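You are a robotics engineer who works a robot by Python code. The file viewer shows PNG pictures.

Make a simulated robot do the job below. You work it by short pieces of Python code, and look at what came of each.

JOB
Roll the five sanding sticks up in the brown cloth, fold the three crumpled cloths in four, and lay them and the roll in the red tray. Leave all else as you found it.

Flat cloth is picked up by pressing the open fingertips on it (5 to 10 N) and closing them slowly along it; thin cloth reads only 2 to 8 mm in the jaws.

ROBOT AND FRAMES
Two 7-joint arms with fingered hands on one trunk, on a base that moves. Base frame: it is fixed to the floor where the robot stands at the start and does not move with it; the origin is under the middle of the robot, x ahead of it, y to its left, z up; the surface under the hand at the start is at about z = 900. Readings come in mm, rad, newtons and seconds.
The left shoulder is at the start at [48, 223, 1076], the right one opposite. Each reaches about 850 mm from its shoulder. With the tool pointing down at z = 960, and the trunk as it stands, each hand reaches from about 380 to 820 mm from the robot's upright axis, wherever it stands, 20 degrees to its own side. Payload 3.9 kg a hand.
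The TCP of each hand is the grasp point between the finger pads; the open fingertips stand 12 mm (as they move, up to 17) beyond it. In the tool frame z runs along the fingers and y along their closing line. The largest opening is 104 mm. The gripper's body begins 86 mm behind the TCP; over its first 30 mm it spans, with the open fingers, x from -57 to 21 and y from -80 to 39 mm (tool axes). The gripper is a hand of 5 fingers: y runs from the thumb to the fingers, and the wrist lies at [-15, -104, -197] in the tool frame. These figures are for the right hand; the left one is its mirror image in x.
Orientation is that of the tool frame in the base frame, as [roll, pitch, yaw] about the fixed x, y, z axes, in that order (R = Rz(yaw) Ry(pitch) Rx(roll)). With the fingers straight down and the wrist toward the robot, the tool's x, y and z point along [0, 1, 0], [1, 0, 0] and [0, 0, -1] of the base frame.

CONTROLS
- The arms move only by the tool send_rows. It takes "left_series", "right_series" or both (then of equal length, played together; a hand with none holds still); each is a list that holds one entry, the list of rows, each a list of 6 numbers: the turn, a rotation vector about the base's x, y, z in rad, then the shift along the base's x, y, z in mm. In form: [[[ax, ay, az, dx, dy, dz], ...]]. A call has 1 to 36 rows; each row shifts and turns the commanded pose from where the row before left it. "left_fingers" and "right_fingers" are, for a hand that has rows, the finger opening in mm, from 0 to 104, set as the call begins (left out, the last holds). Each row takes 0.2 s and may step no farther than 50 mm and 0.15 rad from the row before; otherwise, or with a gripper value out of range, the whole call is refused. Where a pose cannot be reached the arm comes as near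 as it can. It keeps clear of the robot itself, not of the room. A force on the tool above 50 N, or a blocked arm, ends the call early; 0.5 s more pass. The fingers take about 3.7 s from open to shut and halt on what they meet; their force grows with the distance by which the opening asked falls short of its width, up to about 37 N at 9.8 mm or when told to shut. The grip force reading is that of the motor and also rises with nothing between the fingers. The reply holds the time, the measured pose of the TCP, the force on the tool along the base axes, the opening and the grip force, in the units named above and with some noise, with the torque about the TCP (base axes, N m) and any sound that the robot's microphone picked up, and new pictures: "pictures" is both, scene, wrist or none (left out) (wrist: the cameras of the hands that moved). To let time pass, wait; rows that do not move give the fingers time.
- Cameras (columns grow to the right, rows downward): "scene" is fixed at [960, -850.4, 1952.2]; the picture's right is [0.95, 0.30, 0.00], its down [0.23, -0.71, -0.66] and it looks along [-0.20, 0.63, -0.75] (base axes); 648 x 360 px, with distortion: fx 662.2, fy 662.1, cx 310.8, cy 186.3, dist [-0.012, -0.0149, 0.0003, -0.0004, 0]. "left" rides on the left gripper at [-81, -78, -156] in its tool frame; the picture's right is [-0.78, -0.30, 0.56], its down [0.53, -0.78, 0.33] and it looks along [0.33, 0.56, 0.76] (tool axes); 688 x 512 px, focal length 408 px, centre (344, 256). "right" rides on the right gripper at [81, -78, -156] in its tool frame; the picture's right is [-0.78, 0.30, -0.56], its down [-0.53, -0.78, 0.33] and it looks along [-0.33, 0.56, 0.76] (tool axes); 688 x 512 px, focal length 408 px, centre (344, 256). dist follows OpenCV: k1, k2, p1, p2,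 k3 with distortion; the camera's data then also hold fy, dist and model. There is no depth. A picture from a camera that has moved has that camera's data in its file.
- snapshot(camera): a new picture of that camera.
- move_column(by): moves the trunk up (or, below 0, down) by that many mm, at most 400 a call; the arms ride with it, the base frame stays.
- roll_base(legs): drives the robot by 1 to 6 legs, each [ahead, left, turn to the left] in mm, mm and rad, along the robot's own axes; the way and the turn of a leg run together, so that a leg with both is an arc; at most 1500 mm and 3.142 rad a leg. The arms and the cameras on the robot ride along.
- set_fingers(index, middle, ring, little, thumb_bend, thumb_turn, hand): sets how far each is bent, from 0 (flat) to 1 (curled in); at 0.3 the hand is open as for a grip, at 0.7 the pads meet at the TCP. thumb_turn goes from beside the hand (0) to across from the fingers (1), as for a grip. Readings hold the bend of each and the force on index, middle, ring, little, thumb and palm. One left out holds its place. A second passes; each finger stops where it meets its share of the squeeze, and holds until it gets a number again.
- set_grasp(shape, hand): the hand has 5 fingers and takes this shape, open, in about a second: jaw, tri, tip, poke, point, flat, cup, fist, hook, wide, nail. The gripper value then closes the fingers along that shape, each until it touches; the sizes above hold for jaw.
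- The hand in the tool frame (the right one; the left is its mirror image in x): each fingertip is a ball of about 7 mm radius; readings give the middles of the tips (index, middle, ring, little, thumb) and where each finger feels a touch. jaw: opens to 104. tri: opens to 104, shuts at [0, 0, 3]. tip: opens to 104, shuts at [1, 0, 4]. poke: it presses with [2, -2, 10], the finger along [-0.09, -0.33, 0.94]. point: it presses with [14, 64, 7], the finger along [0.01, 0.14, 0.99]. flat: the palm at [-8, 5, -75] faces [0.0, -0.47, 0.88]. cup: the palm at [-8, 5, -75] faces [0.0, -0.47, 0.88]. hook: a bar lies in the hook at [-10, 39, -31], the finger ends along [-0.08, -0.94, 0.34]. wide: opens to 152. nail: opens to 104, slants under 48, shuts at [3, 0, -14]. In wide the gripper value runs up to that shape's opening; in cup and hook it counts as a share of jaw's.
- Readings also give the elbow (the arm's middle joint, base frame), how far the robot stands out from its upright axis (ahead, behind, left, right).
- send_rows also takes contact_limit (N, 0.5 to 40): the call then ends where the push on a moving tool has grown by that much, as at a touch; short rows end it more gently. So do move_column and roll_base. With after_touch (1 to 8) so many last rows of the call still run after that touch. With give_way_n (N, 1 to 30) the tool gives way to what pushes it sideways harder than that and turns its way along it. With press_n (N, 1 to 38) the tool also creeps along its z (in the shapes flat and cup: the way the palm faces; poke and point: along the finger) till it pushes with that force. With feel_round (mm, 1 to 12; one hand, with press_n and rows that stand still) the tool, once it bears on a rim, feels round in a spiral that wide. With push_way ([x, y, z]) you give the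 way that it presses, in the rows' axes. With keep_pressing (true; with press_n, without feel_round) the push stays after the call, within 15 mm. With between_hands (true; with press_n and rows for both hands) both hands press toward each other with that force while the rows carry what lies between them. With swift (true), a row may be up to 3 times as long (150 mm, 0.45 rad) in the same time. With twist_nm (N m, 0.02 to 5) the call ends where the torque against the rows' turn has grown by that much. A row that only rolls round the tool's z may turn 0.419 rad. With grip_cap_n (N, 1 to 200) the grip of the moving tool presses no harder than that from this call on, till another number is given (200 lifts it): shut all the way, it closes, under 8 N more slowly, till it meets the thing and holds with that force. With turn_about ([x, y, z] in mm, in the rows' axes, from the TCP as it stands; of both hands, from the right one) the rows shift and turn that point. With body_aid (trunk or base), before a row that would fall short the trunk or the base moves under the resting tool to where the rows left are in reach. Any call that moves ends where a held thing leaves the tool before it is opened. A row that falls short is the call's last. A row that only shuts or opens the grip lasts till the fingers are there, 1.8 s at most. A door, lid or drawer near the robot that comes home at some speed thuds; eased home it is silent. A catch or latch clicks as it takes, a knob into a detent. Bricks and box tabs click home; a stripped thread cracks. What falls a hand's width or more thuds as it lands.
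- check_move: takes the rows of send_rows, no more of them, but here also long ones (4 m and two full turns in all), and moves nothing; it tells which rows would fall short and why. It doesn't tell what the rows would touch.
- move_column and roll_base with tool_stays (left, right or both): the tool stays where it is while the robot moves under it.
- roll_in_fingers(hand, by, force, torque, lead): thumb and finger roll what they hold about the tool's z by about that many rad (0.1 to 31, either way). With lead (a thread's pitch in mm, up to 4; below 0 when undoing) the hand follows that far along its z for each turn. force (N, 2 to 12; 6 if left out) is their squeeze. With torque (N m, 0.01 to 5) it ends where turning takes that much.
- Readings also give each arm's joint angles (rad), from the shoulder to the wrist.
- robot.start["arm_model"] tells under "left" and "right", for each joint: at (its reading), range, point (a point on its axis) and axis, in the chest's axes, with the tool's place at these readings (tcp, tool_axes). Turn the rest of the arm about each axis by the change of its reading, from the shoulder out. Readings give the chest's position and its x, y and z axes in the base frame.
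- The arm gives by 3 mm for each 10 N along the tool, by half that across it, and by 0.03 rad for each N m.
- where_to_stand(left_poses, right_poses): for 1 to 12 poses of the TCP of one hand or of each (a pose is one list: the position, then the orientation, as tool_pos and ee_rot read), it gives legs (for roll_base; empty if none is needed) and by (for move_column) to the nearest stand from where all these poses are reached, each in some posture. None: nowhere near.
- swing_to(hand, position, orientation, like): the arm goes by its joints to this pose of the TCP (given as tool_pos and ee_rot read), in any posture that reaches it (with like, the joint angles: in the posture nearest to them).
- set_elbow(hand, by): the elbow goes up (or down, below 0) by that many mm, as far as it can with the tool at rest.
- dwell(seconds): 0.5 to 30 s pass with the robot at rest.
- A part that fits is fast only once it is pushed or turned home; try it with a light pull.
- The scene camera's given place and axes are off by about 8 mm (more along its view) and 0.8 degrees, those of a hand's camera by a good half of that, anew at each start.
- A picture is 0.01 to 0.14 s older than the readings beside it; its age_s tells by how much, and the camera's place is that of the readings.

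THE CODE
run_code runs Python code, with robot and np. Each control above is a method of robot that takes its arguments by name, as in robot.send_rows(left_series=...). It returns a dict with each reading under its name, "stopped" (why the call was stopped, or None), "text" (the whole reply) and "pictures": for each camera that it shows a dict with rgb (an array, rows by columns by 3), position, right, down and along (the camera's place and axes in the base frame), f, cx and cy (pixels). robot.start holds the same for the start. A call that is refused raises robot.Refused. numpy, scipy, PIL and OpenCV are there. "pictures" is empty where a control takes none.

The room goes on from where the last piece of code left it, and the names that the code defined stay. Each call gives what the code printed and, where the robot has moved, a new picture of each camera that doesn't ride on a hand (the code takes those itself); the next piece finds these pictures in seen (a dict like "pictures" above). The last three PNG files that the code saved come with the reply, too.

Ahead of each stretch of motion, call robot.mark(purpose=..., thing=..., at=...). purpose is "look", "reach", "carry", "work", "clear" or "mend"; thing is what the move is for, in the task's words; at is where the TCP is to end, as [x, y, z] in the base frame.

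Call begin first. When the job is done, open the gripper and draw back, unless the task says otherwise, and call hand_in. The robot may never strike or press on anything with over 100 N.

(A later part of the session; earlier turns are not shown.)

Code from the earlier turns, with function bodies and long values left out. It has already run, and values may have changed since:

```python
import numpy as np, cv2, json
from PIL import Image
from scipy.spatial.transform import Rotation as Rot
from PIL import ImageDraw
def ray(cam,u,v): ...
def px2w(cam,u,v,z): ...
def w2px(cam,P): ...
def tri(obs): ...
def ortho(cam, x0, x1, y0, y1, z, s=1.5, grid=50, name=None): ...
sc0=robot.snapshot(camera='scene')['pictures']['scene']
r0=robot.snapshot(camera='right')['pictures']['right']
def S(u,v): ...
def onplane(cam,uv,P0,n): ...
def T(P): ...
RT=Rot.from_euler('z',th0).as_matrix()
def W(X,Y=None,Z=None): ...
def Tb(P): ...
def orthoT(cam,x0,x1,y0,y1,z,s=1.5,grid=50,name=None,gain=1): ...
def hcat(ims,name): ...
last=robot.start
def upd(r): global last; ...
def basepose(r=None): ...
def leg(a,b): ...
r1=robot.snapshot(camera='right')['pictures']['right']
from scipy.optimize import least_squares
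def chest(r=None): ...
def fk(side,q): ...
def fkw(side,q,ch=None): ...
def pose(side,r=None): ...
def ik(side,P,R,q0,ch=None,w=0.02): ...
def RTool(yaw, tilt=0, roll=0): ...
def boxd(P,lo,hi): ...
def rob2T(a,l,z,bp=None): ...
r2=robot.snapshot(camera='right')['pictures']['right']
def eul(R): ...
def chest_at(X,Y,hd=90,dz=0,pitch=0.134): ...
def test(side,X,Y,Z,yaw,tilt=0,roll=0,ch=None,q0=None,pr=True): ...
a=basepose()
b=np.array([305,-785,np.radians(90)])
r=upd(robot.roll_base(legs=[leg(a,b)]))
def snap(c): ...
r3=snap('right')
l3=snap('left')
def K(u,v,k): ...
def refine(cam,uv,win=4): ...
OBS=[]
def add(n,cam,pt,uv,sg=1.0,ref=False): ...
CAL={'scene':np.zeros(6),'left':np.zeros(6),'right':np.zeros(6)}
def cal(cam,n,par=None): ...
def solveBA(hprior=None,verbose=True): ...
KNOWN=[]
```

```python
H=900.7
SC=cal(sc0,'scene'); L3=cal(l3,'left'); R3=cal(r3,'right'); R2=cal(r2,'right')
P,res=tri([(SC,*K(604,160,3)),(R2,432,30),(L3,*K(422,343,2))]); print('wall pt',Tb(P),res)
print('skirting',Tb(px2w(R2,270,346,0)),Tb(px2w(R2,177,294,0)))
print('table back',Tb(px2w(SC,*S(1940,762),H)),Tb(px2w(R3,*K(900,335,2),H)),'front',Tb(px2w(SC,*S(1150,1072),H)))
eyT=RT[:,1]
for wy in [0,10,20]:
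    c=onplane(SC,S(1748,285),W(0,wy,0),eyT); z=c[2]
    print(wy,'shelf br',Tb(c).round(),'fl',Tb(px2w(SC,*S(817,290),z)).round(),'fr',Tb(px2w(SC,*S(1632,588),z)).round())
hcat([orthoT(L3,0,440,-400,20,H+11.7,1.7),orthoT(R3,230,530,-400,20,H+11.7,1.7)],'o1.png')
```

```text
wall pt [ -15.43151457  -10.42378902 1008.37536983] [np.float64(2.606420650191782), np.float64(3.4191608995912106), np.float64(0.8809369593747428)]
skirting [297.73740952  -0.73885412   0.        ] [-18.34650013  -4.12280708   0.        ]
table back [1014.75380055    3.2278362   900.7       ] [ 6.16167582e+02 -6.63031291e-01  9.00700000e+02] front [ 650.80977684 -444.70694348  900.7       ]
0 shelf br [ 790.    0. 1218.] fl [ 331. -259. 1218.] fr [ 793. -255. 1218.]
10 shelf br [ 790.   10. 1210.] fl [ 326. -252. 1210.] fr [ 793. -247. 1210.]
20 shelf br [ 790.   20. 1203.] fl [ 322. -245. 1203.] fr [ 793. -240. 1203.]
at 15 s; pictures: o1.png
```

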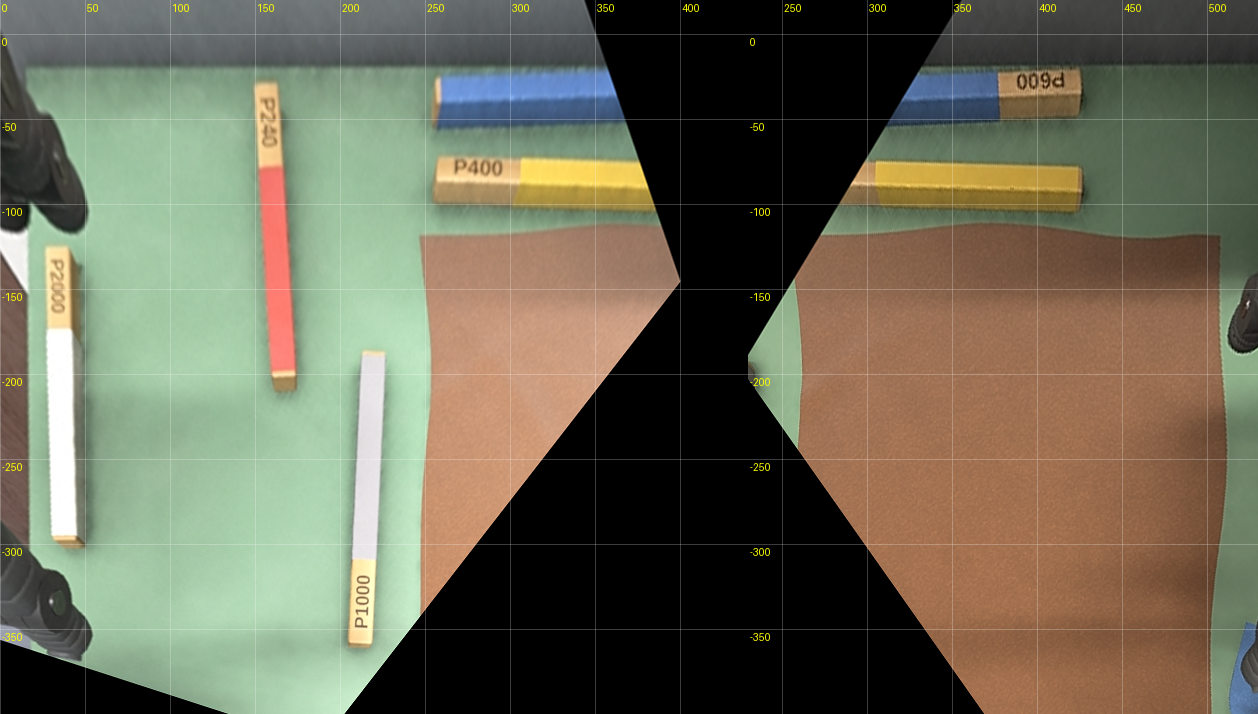

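```python
def orthoWall(cam,x0,x1,z0,z1,Y=0,s=.6,grid=100):
    xs=x0+(np.arange(int((x1-x0)*s))+.5)/s; zs=z1-(np.arange(int((z1-z0)*s))+.5)/s
    X,Z=np.meshgrid(xs,zs); P=W(np.stack([X,np.full_like(X,Y),Z],-1)); uv=w2px(cam,P).astype(np.float32)
    I=Image.fromarray(cv2.remap(cam['rgb'],uv[...,0],uv[...,1],cv2.INTER_LINEAR)); d=ImageDraw.Draw(I,'RGBA')
    for x in range(int(x0),int(x1),grid): d.line([((x-x0)*s,0),((x-x0)*s,I.size[1])],fill=(255,255,255,60)); d.text(((x-x0)*s+2,2),str(x),fill=(255,255,0))
    for z in range(int(z0),int(z1),grid): d.line([(0,(z1-z)*s),(I.size[0],(z1-z)*s)],fill=(255,255,255,60)); d.text((2,(z1-z)*s-12),str(z),fill=(255,255,0))
    return I
hcat([orthoWall(c,100,900,900,1400) for c in (L3,R3,SC)],'wall.png')

from scipy.spatial.transform import Slerp
from scipy.ndimage import gaussian_filter1d
def snapc(c): return cal(snap(c),c)
def TP(side,r=None): return Tb(pose(side,r)[0])
def ypr(side,r=None):
    R=RT.T@pose(side,r)[1]@np.array([[0,1,0],[1,0,0],[0,0,-1.]]).T.T
    # R = Rz(yaw) * Ry(-tilt) * Rx(roll)
    a=Rot.from_matrix(R).as_euler('ZYX',degrees=True); return np.array([a[0],-a[1],a[2]])
def wp(X,Y,Z,yaw=90,tilt=0,roll=0,v=None): return (W(X,Y,Z),RTool(yaw,tilt,roll),v)
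def dense(side,wps,v=42,w=.13,blend=1.0,start=None):
    # time-parametrised smooth path; time in rows
    p0,R0=start if start is not None else pose(side)
    Ps=[p0]+[a[0] for a in wps]; Rs=Rot.from_matrix(np.array([R0]+[a[1] for a in wps])); ts=[0]
    for i,a in enumerate(wps):
        vv=a[2] or v
        ts.append(ts[-1]+max(np.linalg.norm(Ps[i+1]-Ps[i])/vv,(Rs[i+1]*Rs[i].inv()).magnitude()/w,.05))
    return np.array(ts),np.array(Ps),Rs
def sample(ts,Ps,Rs,n,sm=.6):
    T=ts[-1]; pad=2*sm; tt=np.linspace(-pad,T+pad,n*10+1); tc=np.clip(tt,0,T)
    P=np.stack([np.interp(tc,ts,Ps[:,k]) for k in range(3)],1); Q=Slerp(ts,Rs)(tc).as_quat()
    for i in range(1,len(Q)):
        if Q[i]@Q[i-1]<0: Q[i]*=-1
    if sm>0:
        sg=sm/(tt[1]-tt[0]); P=gaussian_filter1d(P,sg,axis=0,mode='nearest',truncate=2); Q=gaussian_filter1d(Q,sg,axis=0,mode='nearest',truncate=2)
    P=P[::10]; Q=Q[::10]; P[0]=Ps[0]; P[-1]=Ps[-1]; Q[0]=Rs[0].as_quat(); Q[-1]=Rs[-1].as_quat()
    return P,Rot.from_quat(Q)
def torows(P,R):
    return [list(map(float,np.r_[(R[i+1]*R[i].inv()).as_rotvec(),P[i+1]-P[i]])) for i in range(len(P)-1)]
BOX={'shelf':([328,-262,1193],[796,0,1222]),'trayF':([360,-272,1218],[768,-250,1290]),'wall':([-2000,-2,0],[2000,100,2500]),'table':([10,-450,870],[1150,0,H]),'cab':([715,-1400,0],[1200,-450,915]),'can':([770,-970,890],[900,-840,1030])}
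def bodypts(side,P,R,q):
    m=1 if side=='right' else -1; pts=fkw(side,q)[2]
    loc={'cam':([81*m,-78,-160],32),'body':([-17*m,-20,-110],55),'wrist':([-15*m,-104,-197],45),'mid':([-15*m,-65,-155],45),'knuck':([-15*m,25,-70],25)}
    o={k:(Tb(P+R@np.array(a)),r) for k,(a,r) in loc.items()}
    for t in (.25,.5,.75): o['fore%d'%(t*100)]=(Tb(pts[5]*(1-t)+pts[3]*t),48)
    o['elbow']=(Tb(pts[3]),62); return o
def clearance(side,P,R):
    q=np.array(last[side+'_joint angles']); worst={}; emax=0; B=[]
    for i in range(1,len(P)):
        Rm=R[i].as_matrix(); q,e,er=ik(side,P[i],Rm,q); emax=max(emax,e+er*200)
        b=bodypts(side,P[i],Rm,q); B.append(b)
        for k,(c,r) in b.items():
            for n,(lo,hi) in BOX.items():
                d=boxd(c,lo,hi)-r
                if d<worst.get(n,(1e9,))[0]: worst[n]=(round(float(d)),k,i)
    return {k:v for k,v in worst.items() if v[0]<40},round(emax,1),q,B
def status(r,sides=('left','right')):
    for s in sides:
        print(s,'T',TP(s,r).round(1),'ypr',ypr(s,r).round(1),'F',r[s+'_contact_force'],'w',r[s+'_width'],'g',r[s+'_finger_force'],'ff',r[s+'_finger forces'])
    extra=[l for l in r['text'].split('\n') if not (l.startswith(('left_','right_','time_s','trunk travel','robot x','stands out','chest ')))]
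    print('t',r['time_s'],'stopped',r['stopped'],extra)
def plan(left=None,right=None,v=42,w=.13,sm=.6,n=None):
    D={s:dense(s,a,v,w) for s,a in (('left',left),('right',right)) if a}
    n=n or max(1,int(np.ceil(max(d[0][-1] for d in D.values())+4*sm-.3)))
    return {s:sample(*d,n,sm) for s,d in D.items()}
def check(PL):
    Bs={}
    for s,(P,R) in PL.items():
        c,e,q,B=clearance(s,P,R); Bs[s]=B; rows=torows(P,R)
        print(s,'rows',len(rows),'near',c,'ikerr',e,'q',q.round(2))
    n=len(next(iter(Bs.values())))
    for s in ('left','right'):
        if s not in Bs: p,R=pose(s); Bs[s]=[bodypts(s,p,R,np.array(last[s+'_joint angles']))]*n
    d=min((round(float(np.linalg.norm(a[0]-b[0])-a[1]-b[1])),k1,k2,i) for i in range(n) for k1,a in Bs['left'][i].items() for k2,b in Bs['right'][i].items())
    print('hands apart',d)
    if n<=36:
        r=robot.check_move(**{s+'_series':[torows(P,R)] for s,(P,R) in PL.items()}); print(r['text'][:600])
def go(left=None,right=None,lf=None,rf=None,v=42,w=.13,sm=.6,n=None,hold=0,dry=False,quiet=False,**kw):
    PL=plan(left,right,v,w,sm,n)
    if dry: return check(PL)
    rows={s:torows(P,R)+[[0.]*6]*hold for s,(P,R) in PL.items()}; N=len(next(iter(rows.values())))
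    if lf is not None: kw['left_fingers']=lf
    if rf is not None: kw['right_fingers']=rf
    for i in range(0,N,36):
        r=upd(robot.send_rows(**{s+'_series':[a[i:i+36]] for s,a in rows.items()},**kw))
        if r['stopped']: break
    if not quiet: status(r,list(PL))
    return r
print(ypr('left'),ypr('right'))
go(left=[wp(215.5,-272.5,960,177.2)],right=[wp(520,-330,1010,90,30)],dry=True)
```

```text
[87.99584902 10.00329586  0.29090129] [ 8.97080747e+01 -2.33389384e-02  2.86478921e-01]
left rows 15 near {'shelf': (3, 'wrist', 15), 'trayF': (32, 'wrist', 15)} ikerr 0.0 q [ 2.09  0.16 -1.87  1.4  -1.45  2.   -0.5 ]
right rows 15 near {} ikerr 13.1 q [ 1.46  1.11 -1.02  2.5  -2.47  1.52 -1.91]
hands apart (100, 'cam', 'cam', 4)
every row is in reach
left fingertips at the last pose, as now bent (base frame): [[475.0, -39.0, 957.0], [471.0, -55.0, 956.0], [466.0, -72.0, 960.0], [465.0, -87.0, 979.0], [588.0, -72.0, 958.0]]
right fingertips at the last pose, as now bent (base frame): [[823.0, -121.0, 1038.0], [840.0, -123.0, 1038.0], [857.0, -128.0, 1041.0], [869.0, -142.0, 1057.0], [810.0, -222.0, 980.0]]
at 15 s; pictures: scene, wall.png
```

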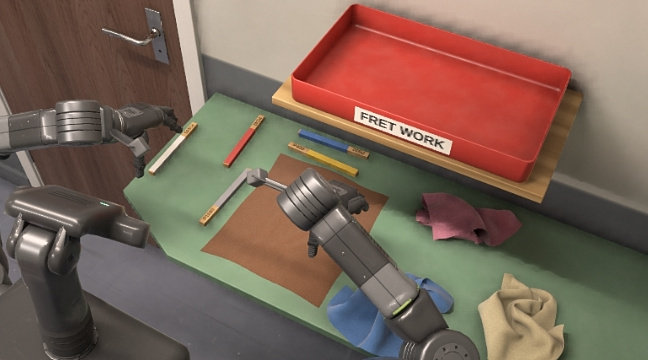

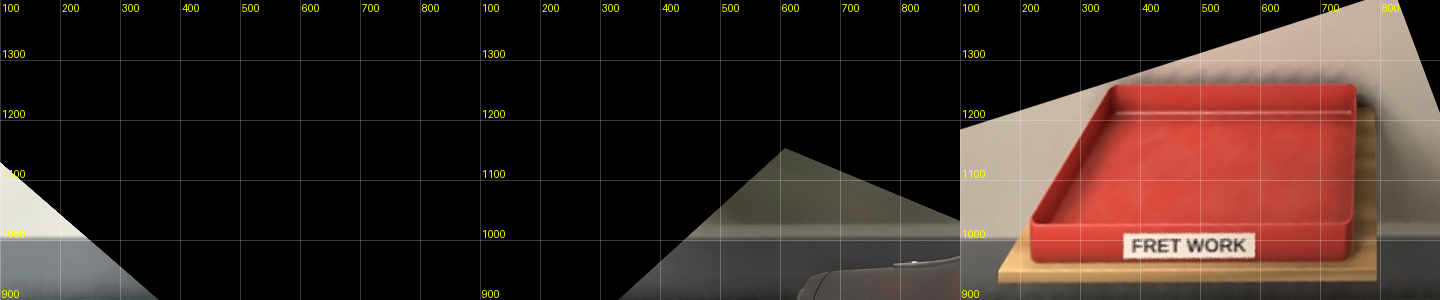

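```python
Lw=[wp(60,-240,985,150,3),wp(35.5,-211,945,181.3)]
Rw=[wp(385,-250,975,90,28)]
go(left=Lw,right=Rw,dry=True)
robot.mark(purpose='reach',thing='white, blue and yellow sanding sticks',at=W(35.5,-211,945).tolist())
r=upd(robot.set_grasp(shape='tip',hand='right')); print(r['right_fingertips'],r['right_bend'],r['right_width'])
r=go(left=Lw,right=Rw,lf=32,rf=104); print(r['left_fingertips'],r['left_bend'],r['right_fingertips'])
r4=snap('right'); l4=snap('left')
hcat([Image.fromarray(l4['rgb']),Image.fromarray(r4['rgb'])],'h.png')
```

```text
left rows 15 near {} ikerr 0.0 q [ 1.96  0.53 -1.79  1.35 -1.8   2.   -0.85]
right rows 15 near {} ikerr 0.0 q [ 1.47  0.56 -1.24  2.17 -2.77  1.68 -1.83]
hands apart (122, 'cam', 'cam', 4)
every row is in reach
left fingertips at the last pose, as now bent (base frame): [[308.0, 51.0, 942.0], [306.0, 35.0, 941.0], [302.0, 18.0, 945.0], [302.0, 3.0, 964.0], [424.0, 26.0, 943.0]]
right fingertips at the last pose, as now bent (base frame): [[706.0, -16.0, 1001.0], [723.0, -18.0, 1001.0], [739.0, -23.0, 1004.0], [752.0, -36.0, 1020.0], [692.0, -119.0, 947.0]]
[[-0.1, 58.4, 2.4], [-9.1, -4.2, -41.7], [-25.9, -8.8, -49.7], [-37.8, -9.7, -55.4], [-0.3, -58.2, 1.8]] [0.31, 0.9, 0.92, 0.92, 0.33, 0.97] 97.8
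left T [  36.  -211.6  944.7] ypr [-1.788e+02  3.000e-01  1.000e-01] F [-0.6, 1.0, 0.6] w 33.3 g 0.1 ff [0.1, 0.0, 0.1, 0.0, 0.1, 0.0]
right T [ 385.8 -251.1  975.6] ypr [90.  27.8  0.1] F [-0.2, 0.0, -0.1] w 97.6 g 0.1 ff [0.1, 0.1, 0.0, 0.0, 0.0, 0.0]
t 20.4 stopped None ["left joints allow a turn about the tool's z of: [2.094, -0.873]", "right joints allow a turn about the tool's z of: [5.061, -1.047]"]
[[-6.3, 22.8, 3.9], [10.4, 23.3, 3.6], [26.6, 23.1, -0.5], [42.8, 26.3, -11.4], [-0.4, -24.1, 3.2]] [0.58, 0.58, 0.57, 0.57, 0.57, 1.0] [[-0.1, 58.4, 2.4], [-9.0, -4.0, -47.4], [-24.6, -7.5, -55.2], [-37.1, -8.6, -62.1], [0.0, -60.5, 1.7]]
at 21 s; pictures: scene, h.png
```

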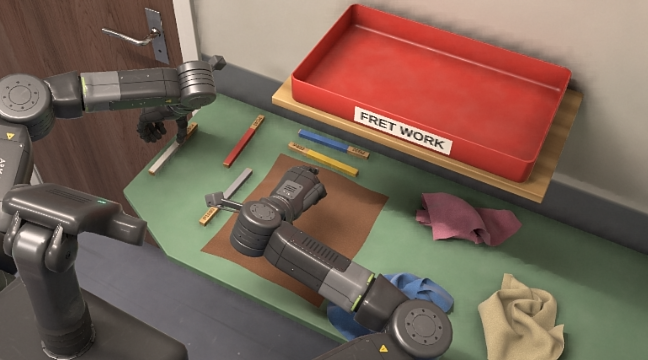

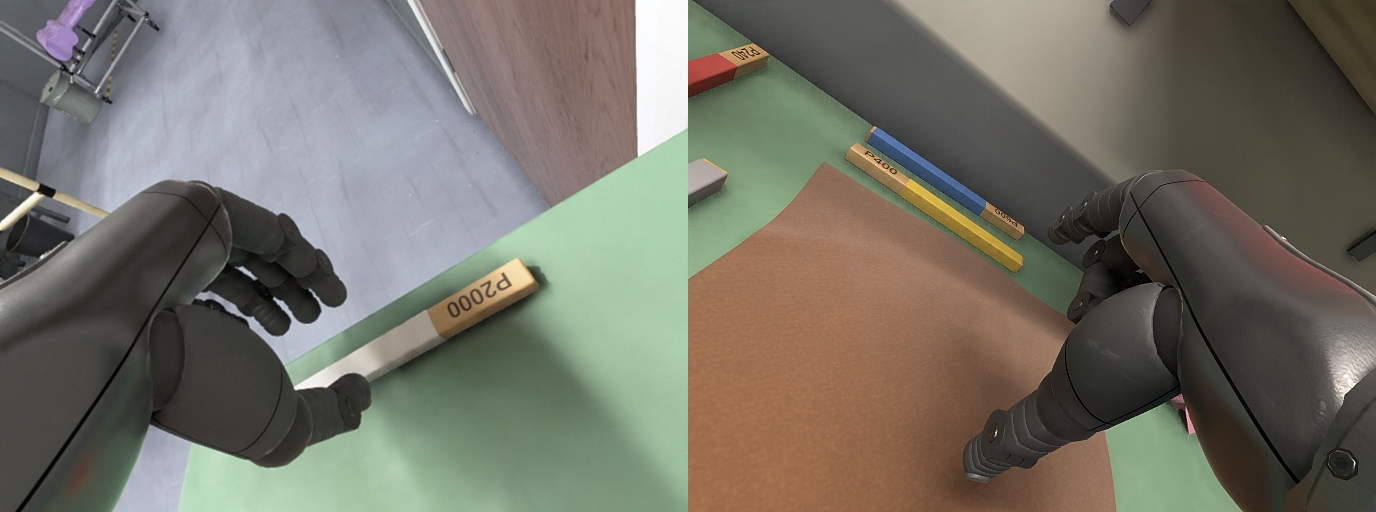

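```python
R4=cal(r4,'right'); L4=cal(l4,'left')
for n,uv in [('br1',(441,26)),('br1b',(422,10)),('br2',(668,262)),('shelf/wall',(602,0)),('shelf/wall2',(687,115))]:
    print(n,Tb(onplane(R4,uv,W(0,-2,0),eyT)).round())
hcat([orthoT(L4,-20,100,-320,-100,H+11.7,3,20),orthoT(R4,230,450,-140,10,H+11.7,3,20)],'o1.png')
```

```text
br1 [ 382.   -2. 1112.]
br1b [ 362.   -2. 1110.]
br2 [ 761.   -2. 1110.]
shelf/wall [ 472.   -2. 1208.]
shelf/wall2 [ 615.   -2. 1206.]
at 21 s; pictures: o1.png
```

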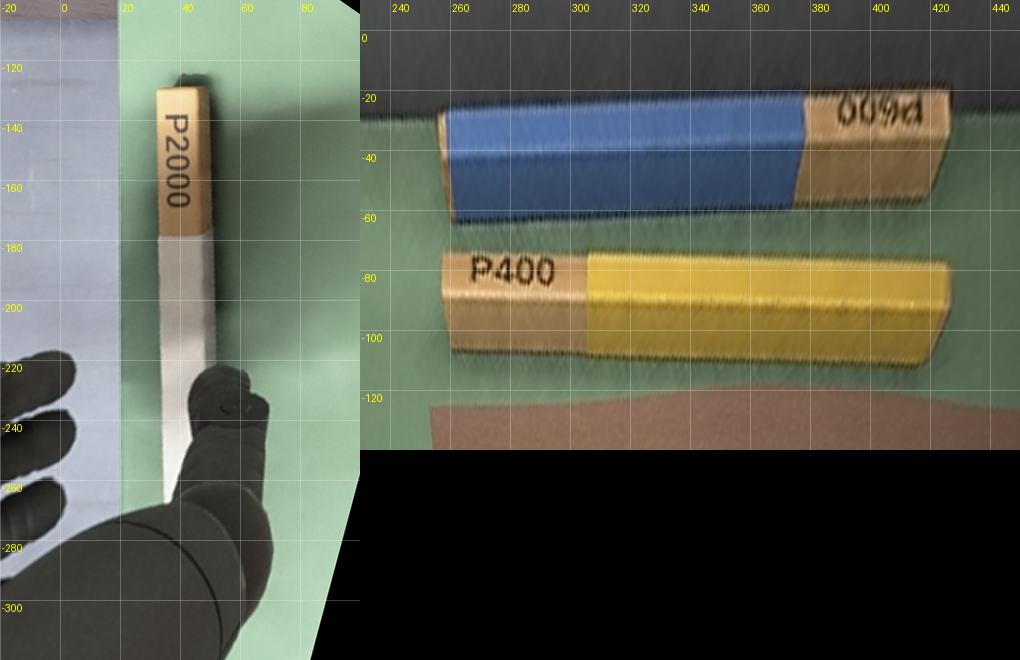

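```python
def addT(n,cam,C,pt,X,Y,Z,sg=1): add(n,cam,pt,tuple(w2px(C,W(X,Y,Z))),sg)
addT('left',l4,L4,'sWh',39.6,-178.2,H+11.7,1.5)
addT('right',r4,R4,'sYel',305.7,-81.3,H+11.7); addT('right',r4,R4,'sBlue',378,-28,H+11.7)
add('right',r4,'FL',(823-688,162),.7,True)
PT,H=solveBA()
BOX['shelf']=([328,-262,1200],[796,0,1226])
```

```text
h,t [900.61223436  12.75517346] sd [1.65597732 0.97239162] cost 14.886272391163427
{'scene': array([ 1.6391e+00, -1.5179e+00, -5.9322e+00, -7.6000e-03,  4.3000e-03,
       -6.3000e-03]), 'left': array([ 3.7510e+00, -2.0737e+00,  4.3129e+00, -1.9000e-03,  4.4000e-03,
       -1.9000e-03]), 'right': array([ 1.5747e+00,  1.8795e+00, -3.2906e+00, -1.1400e-02, -3.2000e-03,
        5.0000e-04])}
{'FL': [249.7, -107.7, 902.2], 'FR': [511.3, -108.2, 902.2], 'NL': [244.2, -410.4, 901.9], 'NR': [506.5, -411.2, 902.3], 'sBlue': [377.2, -29.1, 913.4], 'sGrey': [215.0, -309.1, 913.3], 'sRed': [160.2, -79.6, 913.3], 'sWh': [39.0, -176.4, 913.6], 'sYel': [305.7, -82.4, 913.3], 'tBL': [11.5, -5.8, 900.6], 'tC1': [11.1, -361.0, 900.4], 'tC2': [193.5, -450.1, 900.0]}
[-0.5 -0.   0.4 -0.4  0.7  0.1  0.7 -0.2  0.1 -0.5 -1.   0.3  0.2 -1.2
  0.3 -0.2 -0.5  0.4  0.9  0.2 -0.  -0.3 -0.1  0.5  0.1  0.   0.6 -0.3
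  0.1  0.1 -0.6  0.   0.3  0.7  0.2  0.4 -0.7  0.3 -0.5 -0.6 -0.1  0.1
  0.7  1.3 -0.5  0.3 -0.3 -0.6 -0.1 -0.  -0.3  0.6 -0.3 -0.4  0.5  0.7
  0.7  0.3 -0.4 -0.   0.5  0.4  0.  -0.7  0.   0.2 -0.3 -0.3  0.1 -0.2]
at 21 s; pictures: none, as the robot has not moved
```

```python
robot.mark(purpose='reach',thing='white sanding stick',at=W(39.5,-213,H+12).tolist())
r=go(left=[wp(39.5,-213,926,181.3),wp(39.5,-213,H+8,181.3,v=3.5)],v=8,sm=.3,contact_limit=2.5)
print(r['left_fingertips'],r['left_moment'])
l5=snap('left'); Image.fromarray(l5['rgb']).save('h.png')
```

```text
left T [  39.7 -212.6  912.4] ypr [-1.788e+02 -1.000e-01  0.000e+00] F [-0.8, 1.1, 2.2] w 33.4 g 0.1 ff [1.1, 0.0, 0.1, 0.0, 0.1, 0.0]
t 24.4 stopped stopped in row 9 (left hand): the force on the tool changed by as much as was asked; the commanded pose now lies on the row's line, as far along as the tool got ["left joints allow a turn about the tool's z of: [2.094, -1.047]", "stopped in row 9 (left hand): the force on the tool changed by as much as was asked; the commanded pose now lies on the row's line, as far along as the tool got"]
[[-6.3, 22.8, 3.9], [10.4, 23.3, 3.6], [26.6, 23.1, -0.5], [42.8, 26.3, -11.4], [-0.4, -24.1, 3.2]] [-0.21, -0.09, 0.09]
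at 25 s; pictures: scene, h.png
```

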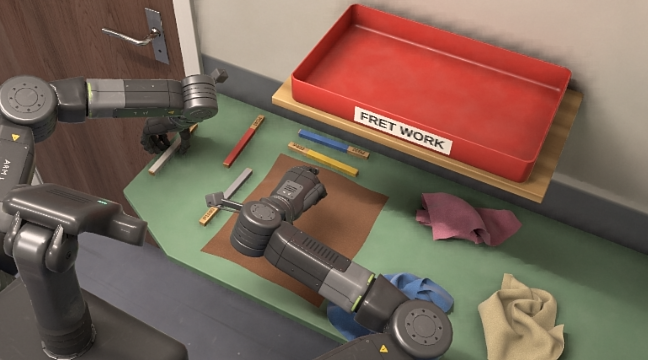

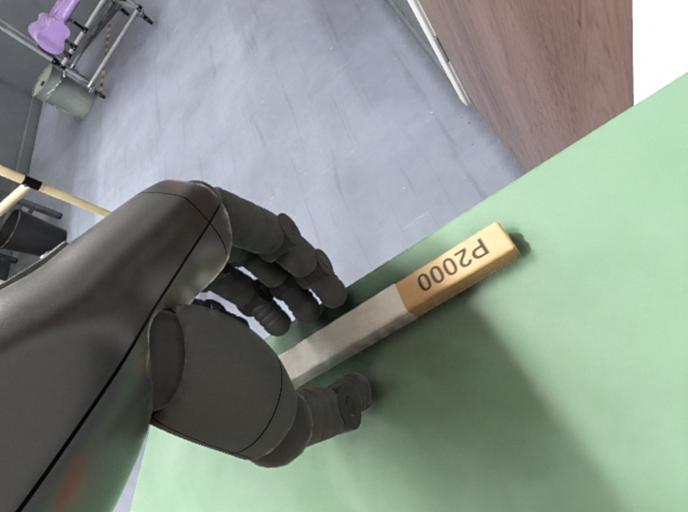

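```python
H=901.0
Rw=[wp(352,-130,948,90,10),wp(341.5,-72.5,929,90,-1.5,v=25)]
Lw=[wp(39.5,-213,913.3,181.3)]
go(left=Lw,right=Rw,dry=True)
robot.mark(purpose='reach',thing='white, blue and yellow sanding sticks',at=W(341.5,-72.5,929).tolist())
r=go(left=Lw,right=Rw,lf=0,grip_cap_n=10); print(r['left_fingertips'],r['right_fingertips'])
r5=snap('right'); l5=snap('left')
def overlay(cam,pts,col=(255,0,255),rad=3,I=None):
    I=I or Image.fromarray(cam['rgb']); d=ImageDraw.Draw(I)
    for u,v in np.atleast_2d(w2px(cam,pts)): d.ellipse([u-rad,v-rad,u+rad,v+rad],outline=col)
    return I
def tips(side,r=None):
    r=r or last; p,R=pose(side,r); return np.array(r[side+'_fingertips'])@R.T+p
R5=cal(r5,'right'); t=tips('right'); t2=t.copy(); t2[:,2]=H
hcat([Image.fromarray(l5['rgb']),overlay(R5,t2[[0,4]],(0,255,255),I=overlay(R5,t[[0,4]]))],'h.png')
orthoT(R5,230,450,-140,10,H+12.5,3,20,'o1.png')
```

```text
left rows 8 near {} ikerr 0.0 q [ 2.07  0.47 -2.06  1.37 -1.63  1.81 -0.77]
right rows 8 near {'shelf': (26, 'wrist', 7), 'wall': (19, 'knuck', 8)} ikerr 0.0 q [ 1.66  0.08 -1.23  0.83 -2.24  1.31 -2.42]
hands apart (50, 'wrist', 'cam', 4)
every row is in reach
left fingertips at the last pose, as now bent (base frame): [[350.0, 42.0, 909.0], [347.0, 25.0, 909.0], [343.0, 10.0, 913.0], [339.0, -6.0, 925.0], [395.0, 28.0, 911.0]]
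right fingertips at the last pose, as now bent (base frame): [[705.0, 171.0, 925.0], [702.0, 109.0, 976.0], [718.0, 104.0, 984.0], [729.0, 101.0, 991.0], [683.0, 55.0, 928.0]]
left T [  39.1 -213.5  913. ] ypr [-178.8   -0.2    0. ] F [-0.4, 1.2, 1.0] w 8.7 g 10.2 ff [6.0, 2.1, 1.7, 0.0, 9.6, 0.0]
right T [341.  -72.9 929.3] ypr [90.1 -1.4 -0.1] F [0.1, -0.2, 0.2] w 97.6 g 0.1 ff [0.0, 0.0, 0.1, 0.0, 0.1, 0.0]
t 29.3 stopped None ["left joints allow a turn about the tool's z of: [2.094, -1.047]", "right joints allow a turn about the tool's z of: [0.524, -0.349]"]
[[-4.8, 10.8, 3.6], [10.9, 9.6, 4.6], [27.7, 6.3, -0.2], [42.4, 6.9, -12.5], [-1.6, -15.2, 2.8]] [[-0.1, 58.4, 2.4], [-9.0, -4.0, -47.4], [-24.6, -7.5, -55.2], [-37.1, -8.6, -62.1], [0.0, -60.5, 1.7]]
at 30 s; pictures: scene, h.png, o1.png
```

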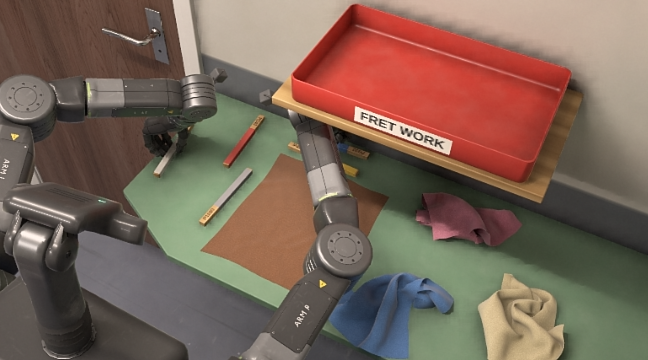

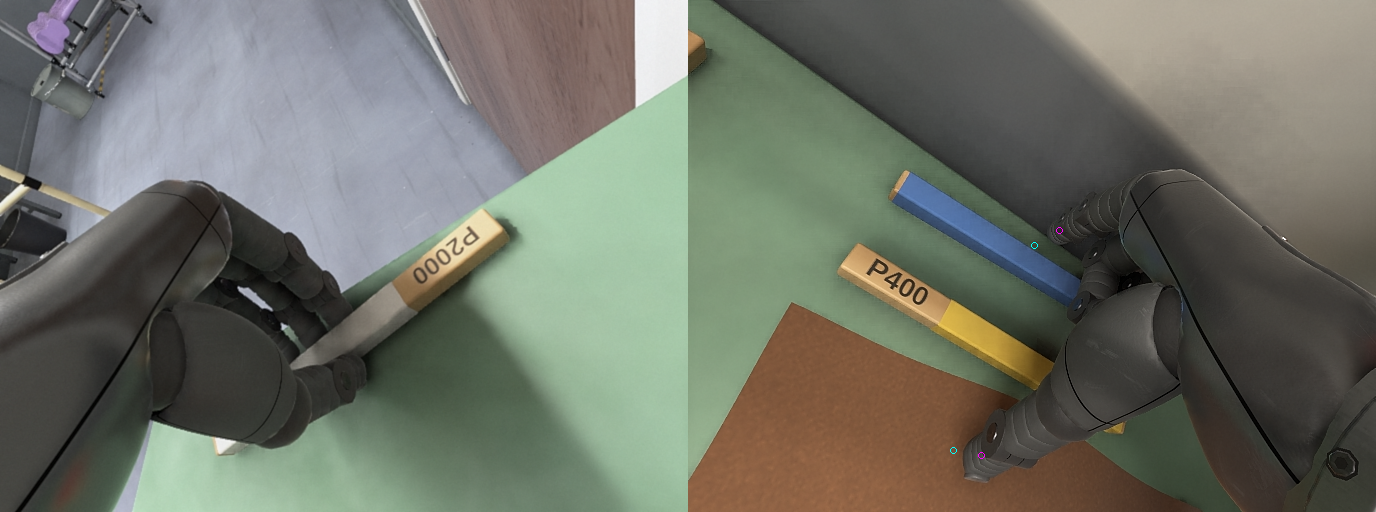

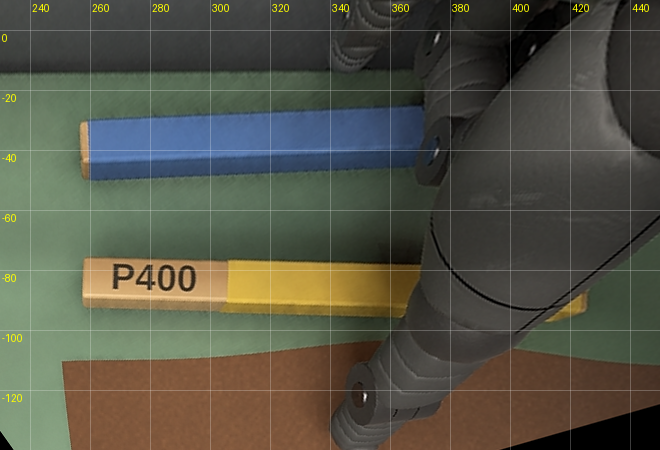

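```python
robot.mark(purpose='reach',thing='blue and yellow sanding sticks',at=W(342.5,-73,913.7).tolist())
r=go(right=[wp(342.5,-73,913.9,90,-1.5)],v=5,sm=.3,contact_limit=2.5)
if not r['stopped']:
    r=go(right=[wp(342.5,-73.5,914.2,90,-1.5,v=.1),wp(342.5,-76,912.5,89,0,v=.5)],rf=0,grip_cap_n=10,n=15,hold=2)
print(r['right_fingertips'])
r6=snap('right'); R6=cal(r6,'right'); Image.fromarray(r6['rgb']).save('h.png')
orthoT(R6,230,450,-140,10,H+12.5,3,20,'o1.png')
```

```text
right T [342.2 -73.  913.6] ypr [90.  -1.4 -0. ] F [-0.2, 0.0, 0.1] w 97.6 g 0.0 ff [0.1, 0.0, 0.0, 0.0, 0.0, 0.0]
t 31.9 stopped None ["right joints allow a turn about the tool's z of: [0.698, -0.349]"]
right T [343.  -75.8 913.5] ypr [89.2 -0.1  0. ] F [-0.1, 0.3, 1.0] w 22.3 g 9.9 ff [9.5, 0.1, 0.0, 0.0, 9.4, 0.1]
t 40.5 stopped None ["right joints allow a turn about the tool's z of: [0.698, -0.524]"]
[[1.0, 15.7, 4.2], [-7.5, -1.9, -59.2], [-25.1, -4.3, -65.5], [-37.4, -6.2, -70.1], [0.1, -23.6, 3.1]]
at 41 s; pictures: scene, h.png, o1.png
```

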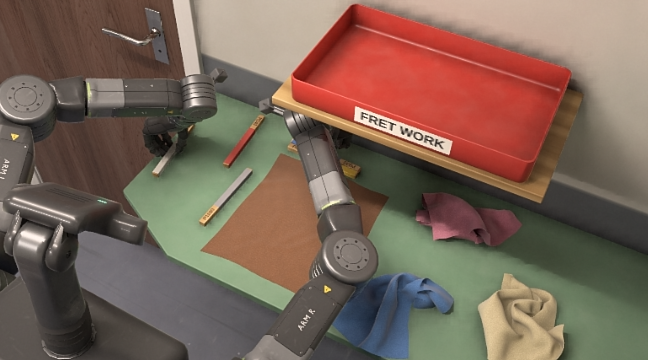

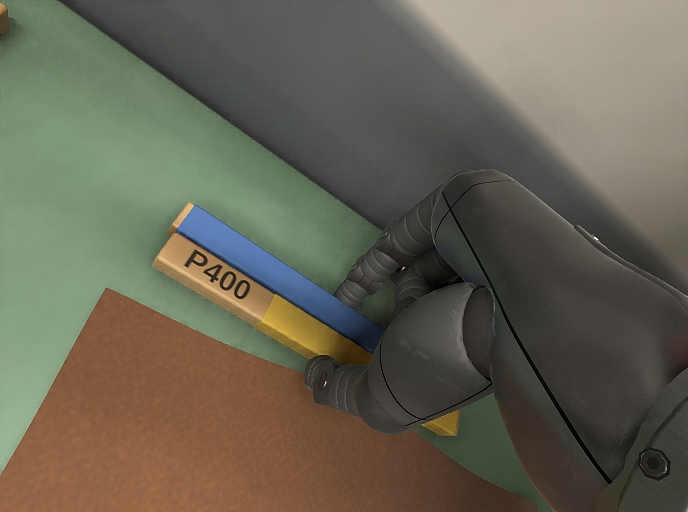

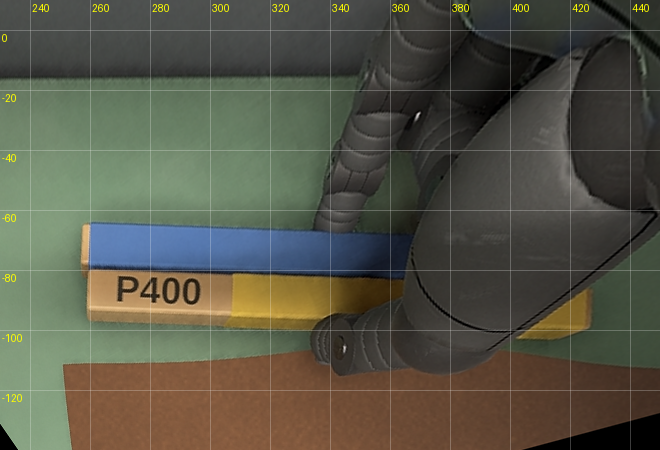

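```python
Rw=[wp(344,-80,932,89.5,0,v=12),wp(370,-250,938,90.9),wp(378,-298.8,926,90.9,v=25)]
go(right=Rw,dry=True)
robot.mark(purpose='carry',thing='blue and yellow sanding sticks',at=W(378,-298.8,916).tolist())
r=go(right=Rw)
r7=snap('right'); R7=cal(r7,'right')
L5=cal(l5,'left')
hcat([Image.fromarray(r7['rgb']),orthoT(L5,-20,100,-320,-100,H+12.5,2.3,20)],'h.png')
```

```text
right rows 10 near {'shelf': (24, 'wrist', 4), 'wall': (24, 'knuck', 1)} ikerr 0.0 q [ 1.58  0.56 -1.27  2.05 -2.21  1.71 -1.81]
hands apart (53, 'wrist', 'cam', 3)
every row is in reach
right fingertips at the last pose, as now bent (base frame): [[690.0, -100.0, 921.0], [695.0, -119.0, 984.0], [712.0, -124.0, 990.0], [723.0, -128.0, 995.0], [683.0, -139.0, 922.0]]
right T [ 378.2 -298.9  924.9] ypr [90.4 -0.1 -0.1] F [-0.3, 0.1, -0.4] w 22.3 g 9.5 ff [9.4, 0.0, 0.1, 0.0, 9.4, 0.0]
t 45.8 stopped None ["right joints allow a turn about the tool's z of: [5.236, -0.873]"]
at 46 s; pictures: scene, h.png
```

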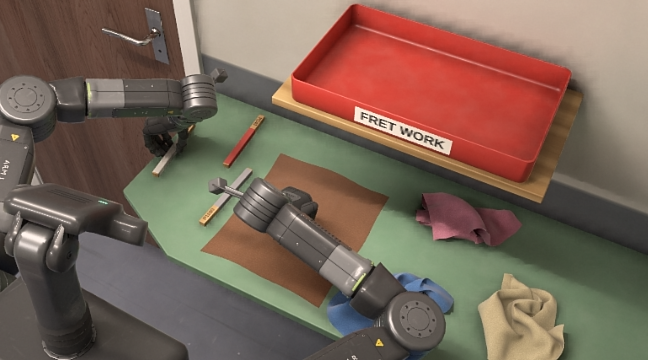

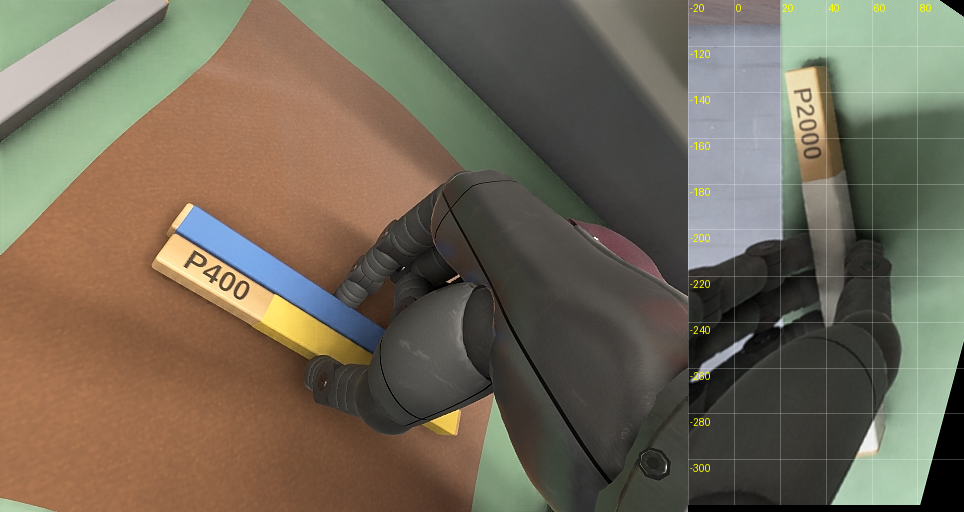

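```python
r=go(right=[wp(378,-298.8,913.5,90.9)],v=4,sm=.3,contact_limit=2)
zc=TP('right')[2]
robot.mark(purpose='clear',thing='blue and yellow sanding sticks',at=W(620,-330,1000).tolist())
r=go(right=[wp(378,-298.8,zc+.8,90.9)],rf=38,n=2)
r8=snap('right')
Rw=[wp(378,-298.8,945,90.9,v=20),wp(500,-310,1000,95,5),wp(640,-330,1010,100,10)]
Lw=[wp(39.5,-213.5,945,181.2,v=16),wp(160,-270,955,135),wp(350,-281,940,85)]
go(left=Lw,right=Rw,dry=True)
R8=cal(r8,'right'); hcat([Image.fromarray(r8['rgb']),orthoT(R8,230,520,-420,-200,H+14.5,2.3,20)],'h.png')
```

```text
right T [ 377.7 -298.8  914.3] ypr [91.   0.2  0.1] F [-0.1, 0.4, 1.4] w 22.3 g 10.2 ff [9.6, 0.0, 0.0, 0.0, 9.4, 0.0]
t 49.6 stopped None ["right joints allow a turn about the tool's z of: [5.236, -0.873]"]
right T [ 378.2 -298.5  915.1] ypr [91.  -0.3 -0.1] F [-0.2, 0.0, 0.1] w 27.3 g 0.1 ff [0.1, 0.0, 0.1, 0.1, 0.0, 0.0]
t 50.8 stopped None ["right joints allow a turn about the tool's z of: [5.236, -0.873]"]
left rows 18 near {} ikerr 0.0 q [ 2.11  0.21 -1.83  1.76 -1.87  1.28 -1.58]
right rows 18 near {} ikerr 0.0 q [ 1.5   1.47 -0.95  2.16 -1.77  1.21 -2.59]
hands apart (105, 'wrist', 'cam', 5)
every row is in reach
left fingertips at the last pose, as now bent (base frame): [[671.0, -84.0, 937.0], [656.0, -80.0, 937.0], [639.0, -78.0, 941.0], [625.0, -75.0, 953.0], [660.0, -108.0, 938.0]]
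right fingertips at the last pose, as now bent (base frame): [[939.0, -172.0, 1009.0], [947.0, -208.0, 1065.0], [964.0, -212.0, 1071.0], [976.0, -214.0, 1076.0], [938.0, -223.0, 1001.0]]
at 51 s; pictures: scene, h.png
```

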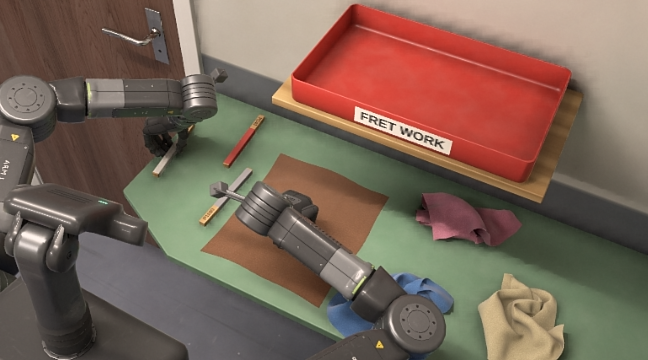

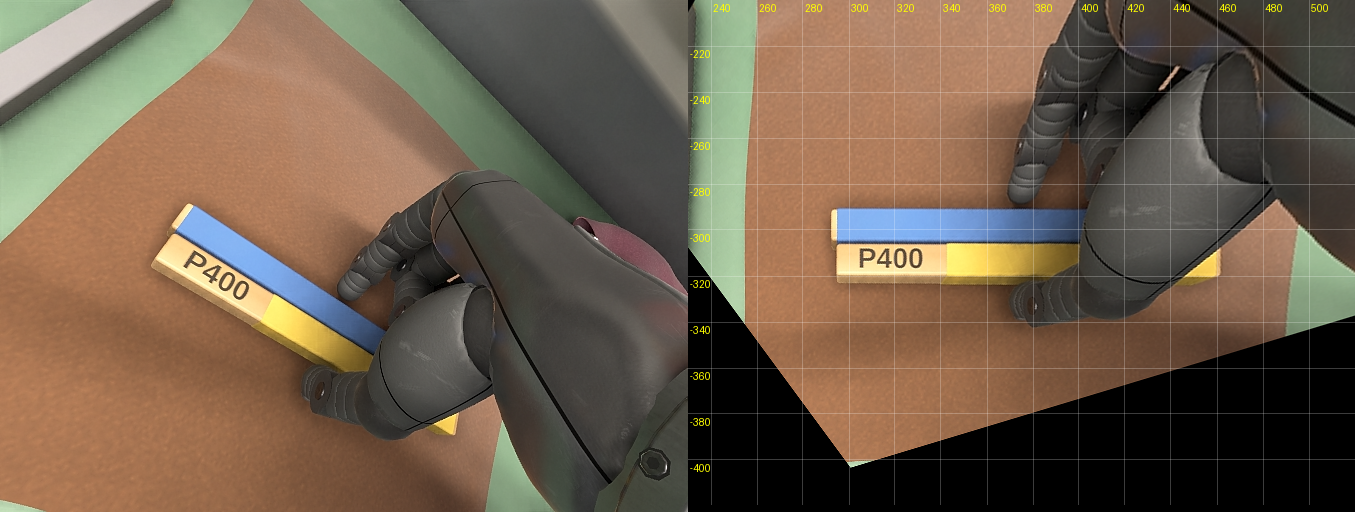

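```python
Rw=[wp(378,-298.8,945,90.9,v=20),wp(500,-310,1000,95,5),wp(620,-330,1010,100,10)]
Lw=[wp(39.5,-213.5,945,181.2,v=16),wp(170,-270,955,135),wp(350,-279,942,85),wp(377,-279,928,82.4,v=15)]
robot.mark(purpose='carry',thing='white sanding stick',at=W(377,-279,926).tolist())
r=go(left=Lw,right=Rw)
r9=snap('right'); l9=snap('left'); L9=cal(l9,'left')
hcat([Image.fromarray(l9['rgb']),Image.fromarray(r9['rgb'])],'h.png')
hcat([orthoT(L9,270,490,-350,-230,H+13.7,3,20),orthoT(L9,270,490,-350,-230,TP('left')[2]+.5,3,20)],'o1.png')
```

```text
left T [ 377.1 -278.3  928.7] ypr [83. -0. -0.] F [-0.7, 0.3, -0.5] w 9.8 g 9.8 ff [5.8, 1.1, 2.5, 0.0, 9.5, 0.1]
right T [ 619.4 -329.5 1008.9] ypr [99.7  9.9  0.5] F [-0.4, 0.3, 0.4] w 36.1 g 0.0 ff [0.1, 0.1, 0.0, 0.1, 0.0, 0.0]
t 56.0 stopped None ["left joints allow a turn about the tool's z of: [0.873, -1.571]", "right joints allow a turn about the tool's z of: [5.76, -0.349]"]
at 56 s; pictures: scene, h.png, o1.png
```

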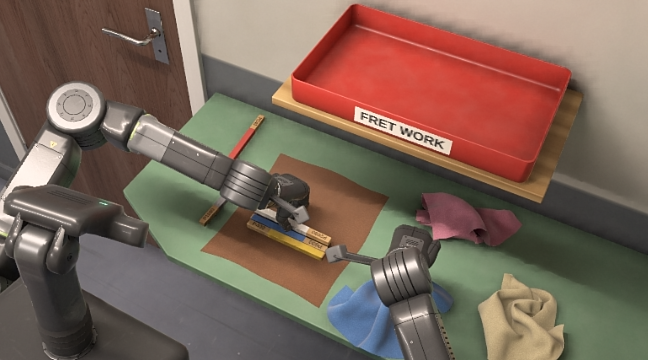

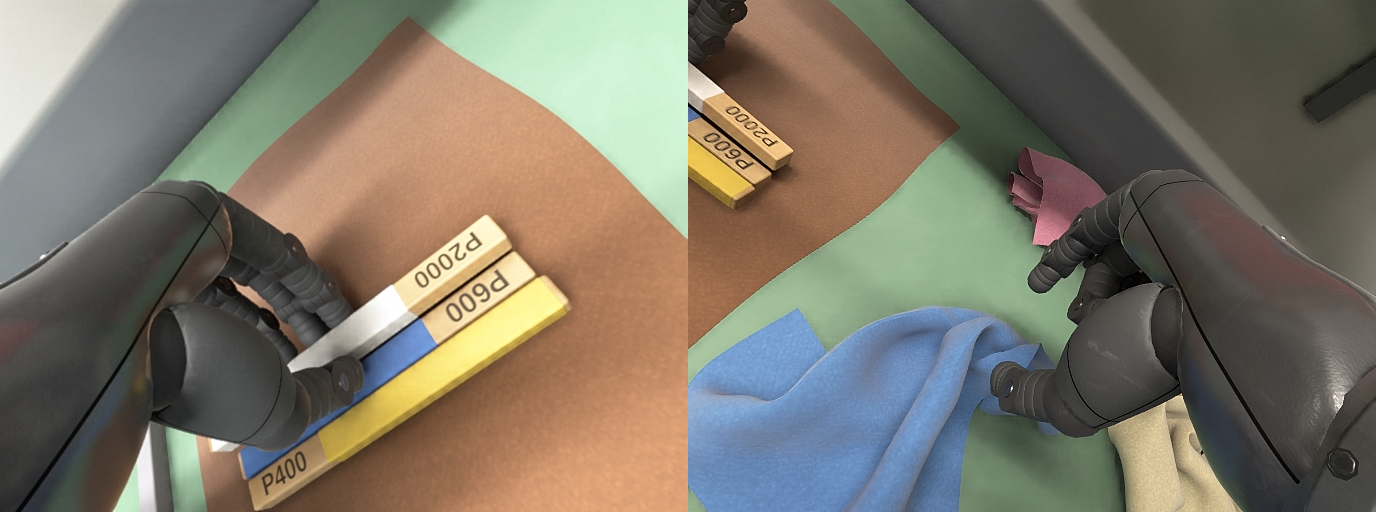

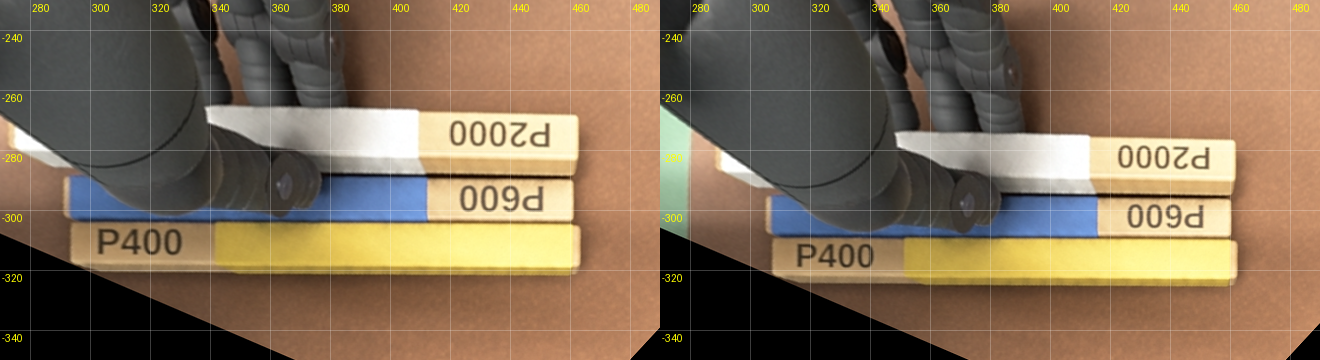

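```python
r=go(left=[wp(378.5,-277.3,926.3,83.8)],v=4,sm=.3)
robot.mark(purpose='clear',thing='white sanding stick',at=W(378.5,-277.3,945).tolist())
r=go(left=[wp(378.5,-277.3,926.3,83.8)],lf=28,n=3)
l10=snap('left')
Lw=[wp(378.5,-277.3,942,84,v=15),wp(260,-220,950,125),wp(163.6,-135,934,183.4,0,-5)]
go(left=Lw,dry=True)
robot.mark(purpose='reach',thing='red sanding stick',at=W(163.6,-135,914).tolist())
r=go(left=Lw,lf=32)
l11=snap('left'); L11=cal(l11,'left')
hcat([Image.fromarray(l10['rgb']),Image.fromarray(l11['rgb'])],'h.png')
orthoT(L11,110,260,-220,-10,H+12.5,3,20,'o1.png')
```

```text
left T [ 378.2 -277.7  926.1] ypr [83.5 -0.   0.1] F [-0.7, 0.5, -0.5] w 9.8 g 10.3 ff [5.9, 1.2, 2.6, 0.1, 9.6, 0.0]
t 56.8 stopped None ["left joints allow a turn about the tool's z of: [0.873, -1.571]"]
left T [ 378.  -277.7  926.1] ypr [83.5 -0.   0.1] F [-0.8, 0.4, -0.5] w 24.0 g 0.1 ff [0.0, 0.0, 0.1, 0.1, 0.0, 0.1]
t 57.9 stopped None ["left joints allow a turn about the tool's z of: [0.873, -1.571]"]
left rows 17 near {'shelf': (21, 'wrist', 10), 'wall': (30, 'cam', 17)} ikerr 0.0 q [ 1.93 -0.   -1.97  0.7  -1.67  1.85 -0.9 ]
hands apart (86, 'cam', 'cam', 1)
every row is in reach
left fingertips at the last pose, as now bent (base frame): [[488.0, 94.0, 930.0], [486.0, 78.0, 929.0], [484.0, 62.0, 931.0], [480.0, 45.0, 942.0], [532.0, 84.0, 931.0]]
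left T [ 164.4 -134.3  933.6] ypr [-176.3    0.3   -5.1] F [-0.5, 1.0, 0.8] w 30.9 g 0.1 ff [0.0, 0.0, 0.1, 0.0, 0.0, 0.0]
t 61.7 stopped None ["left joints allow a turn about the tool's z of: [2.269, -0.175]"]
at 62 s; pictures: scene, h.png, o1.png
```

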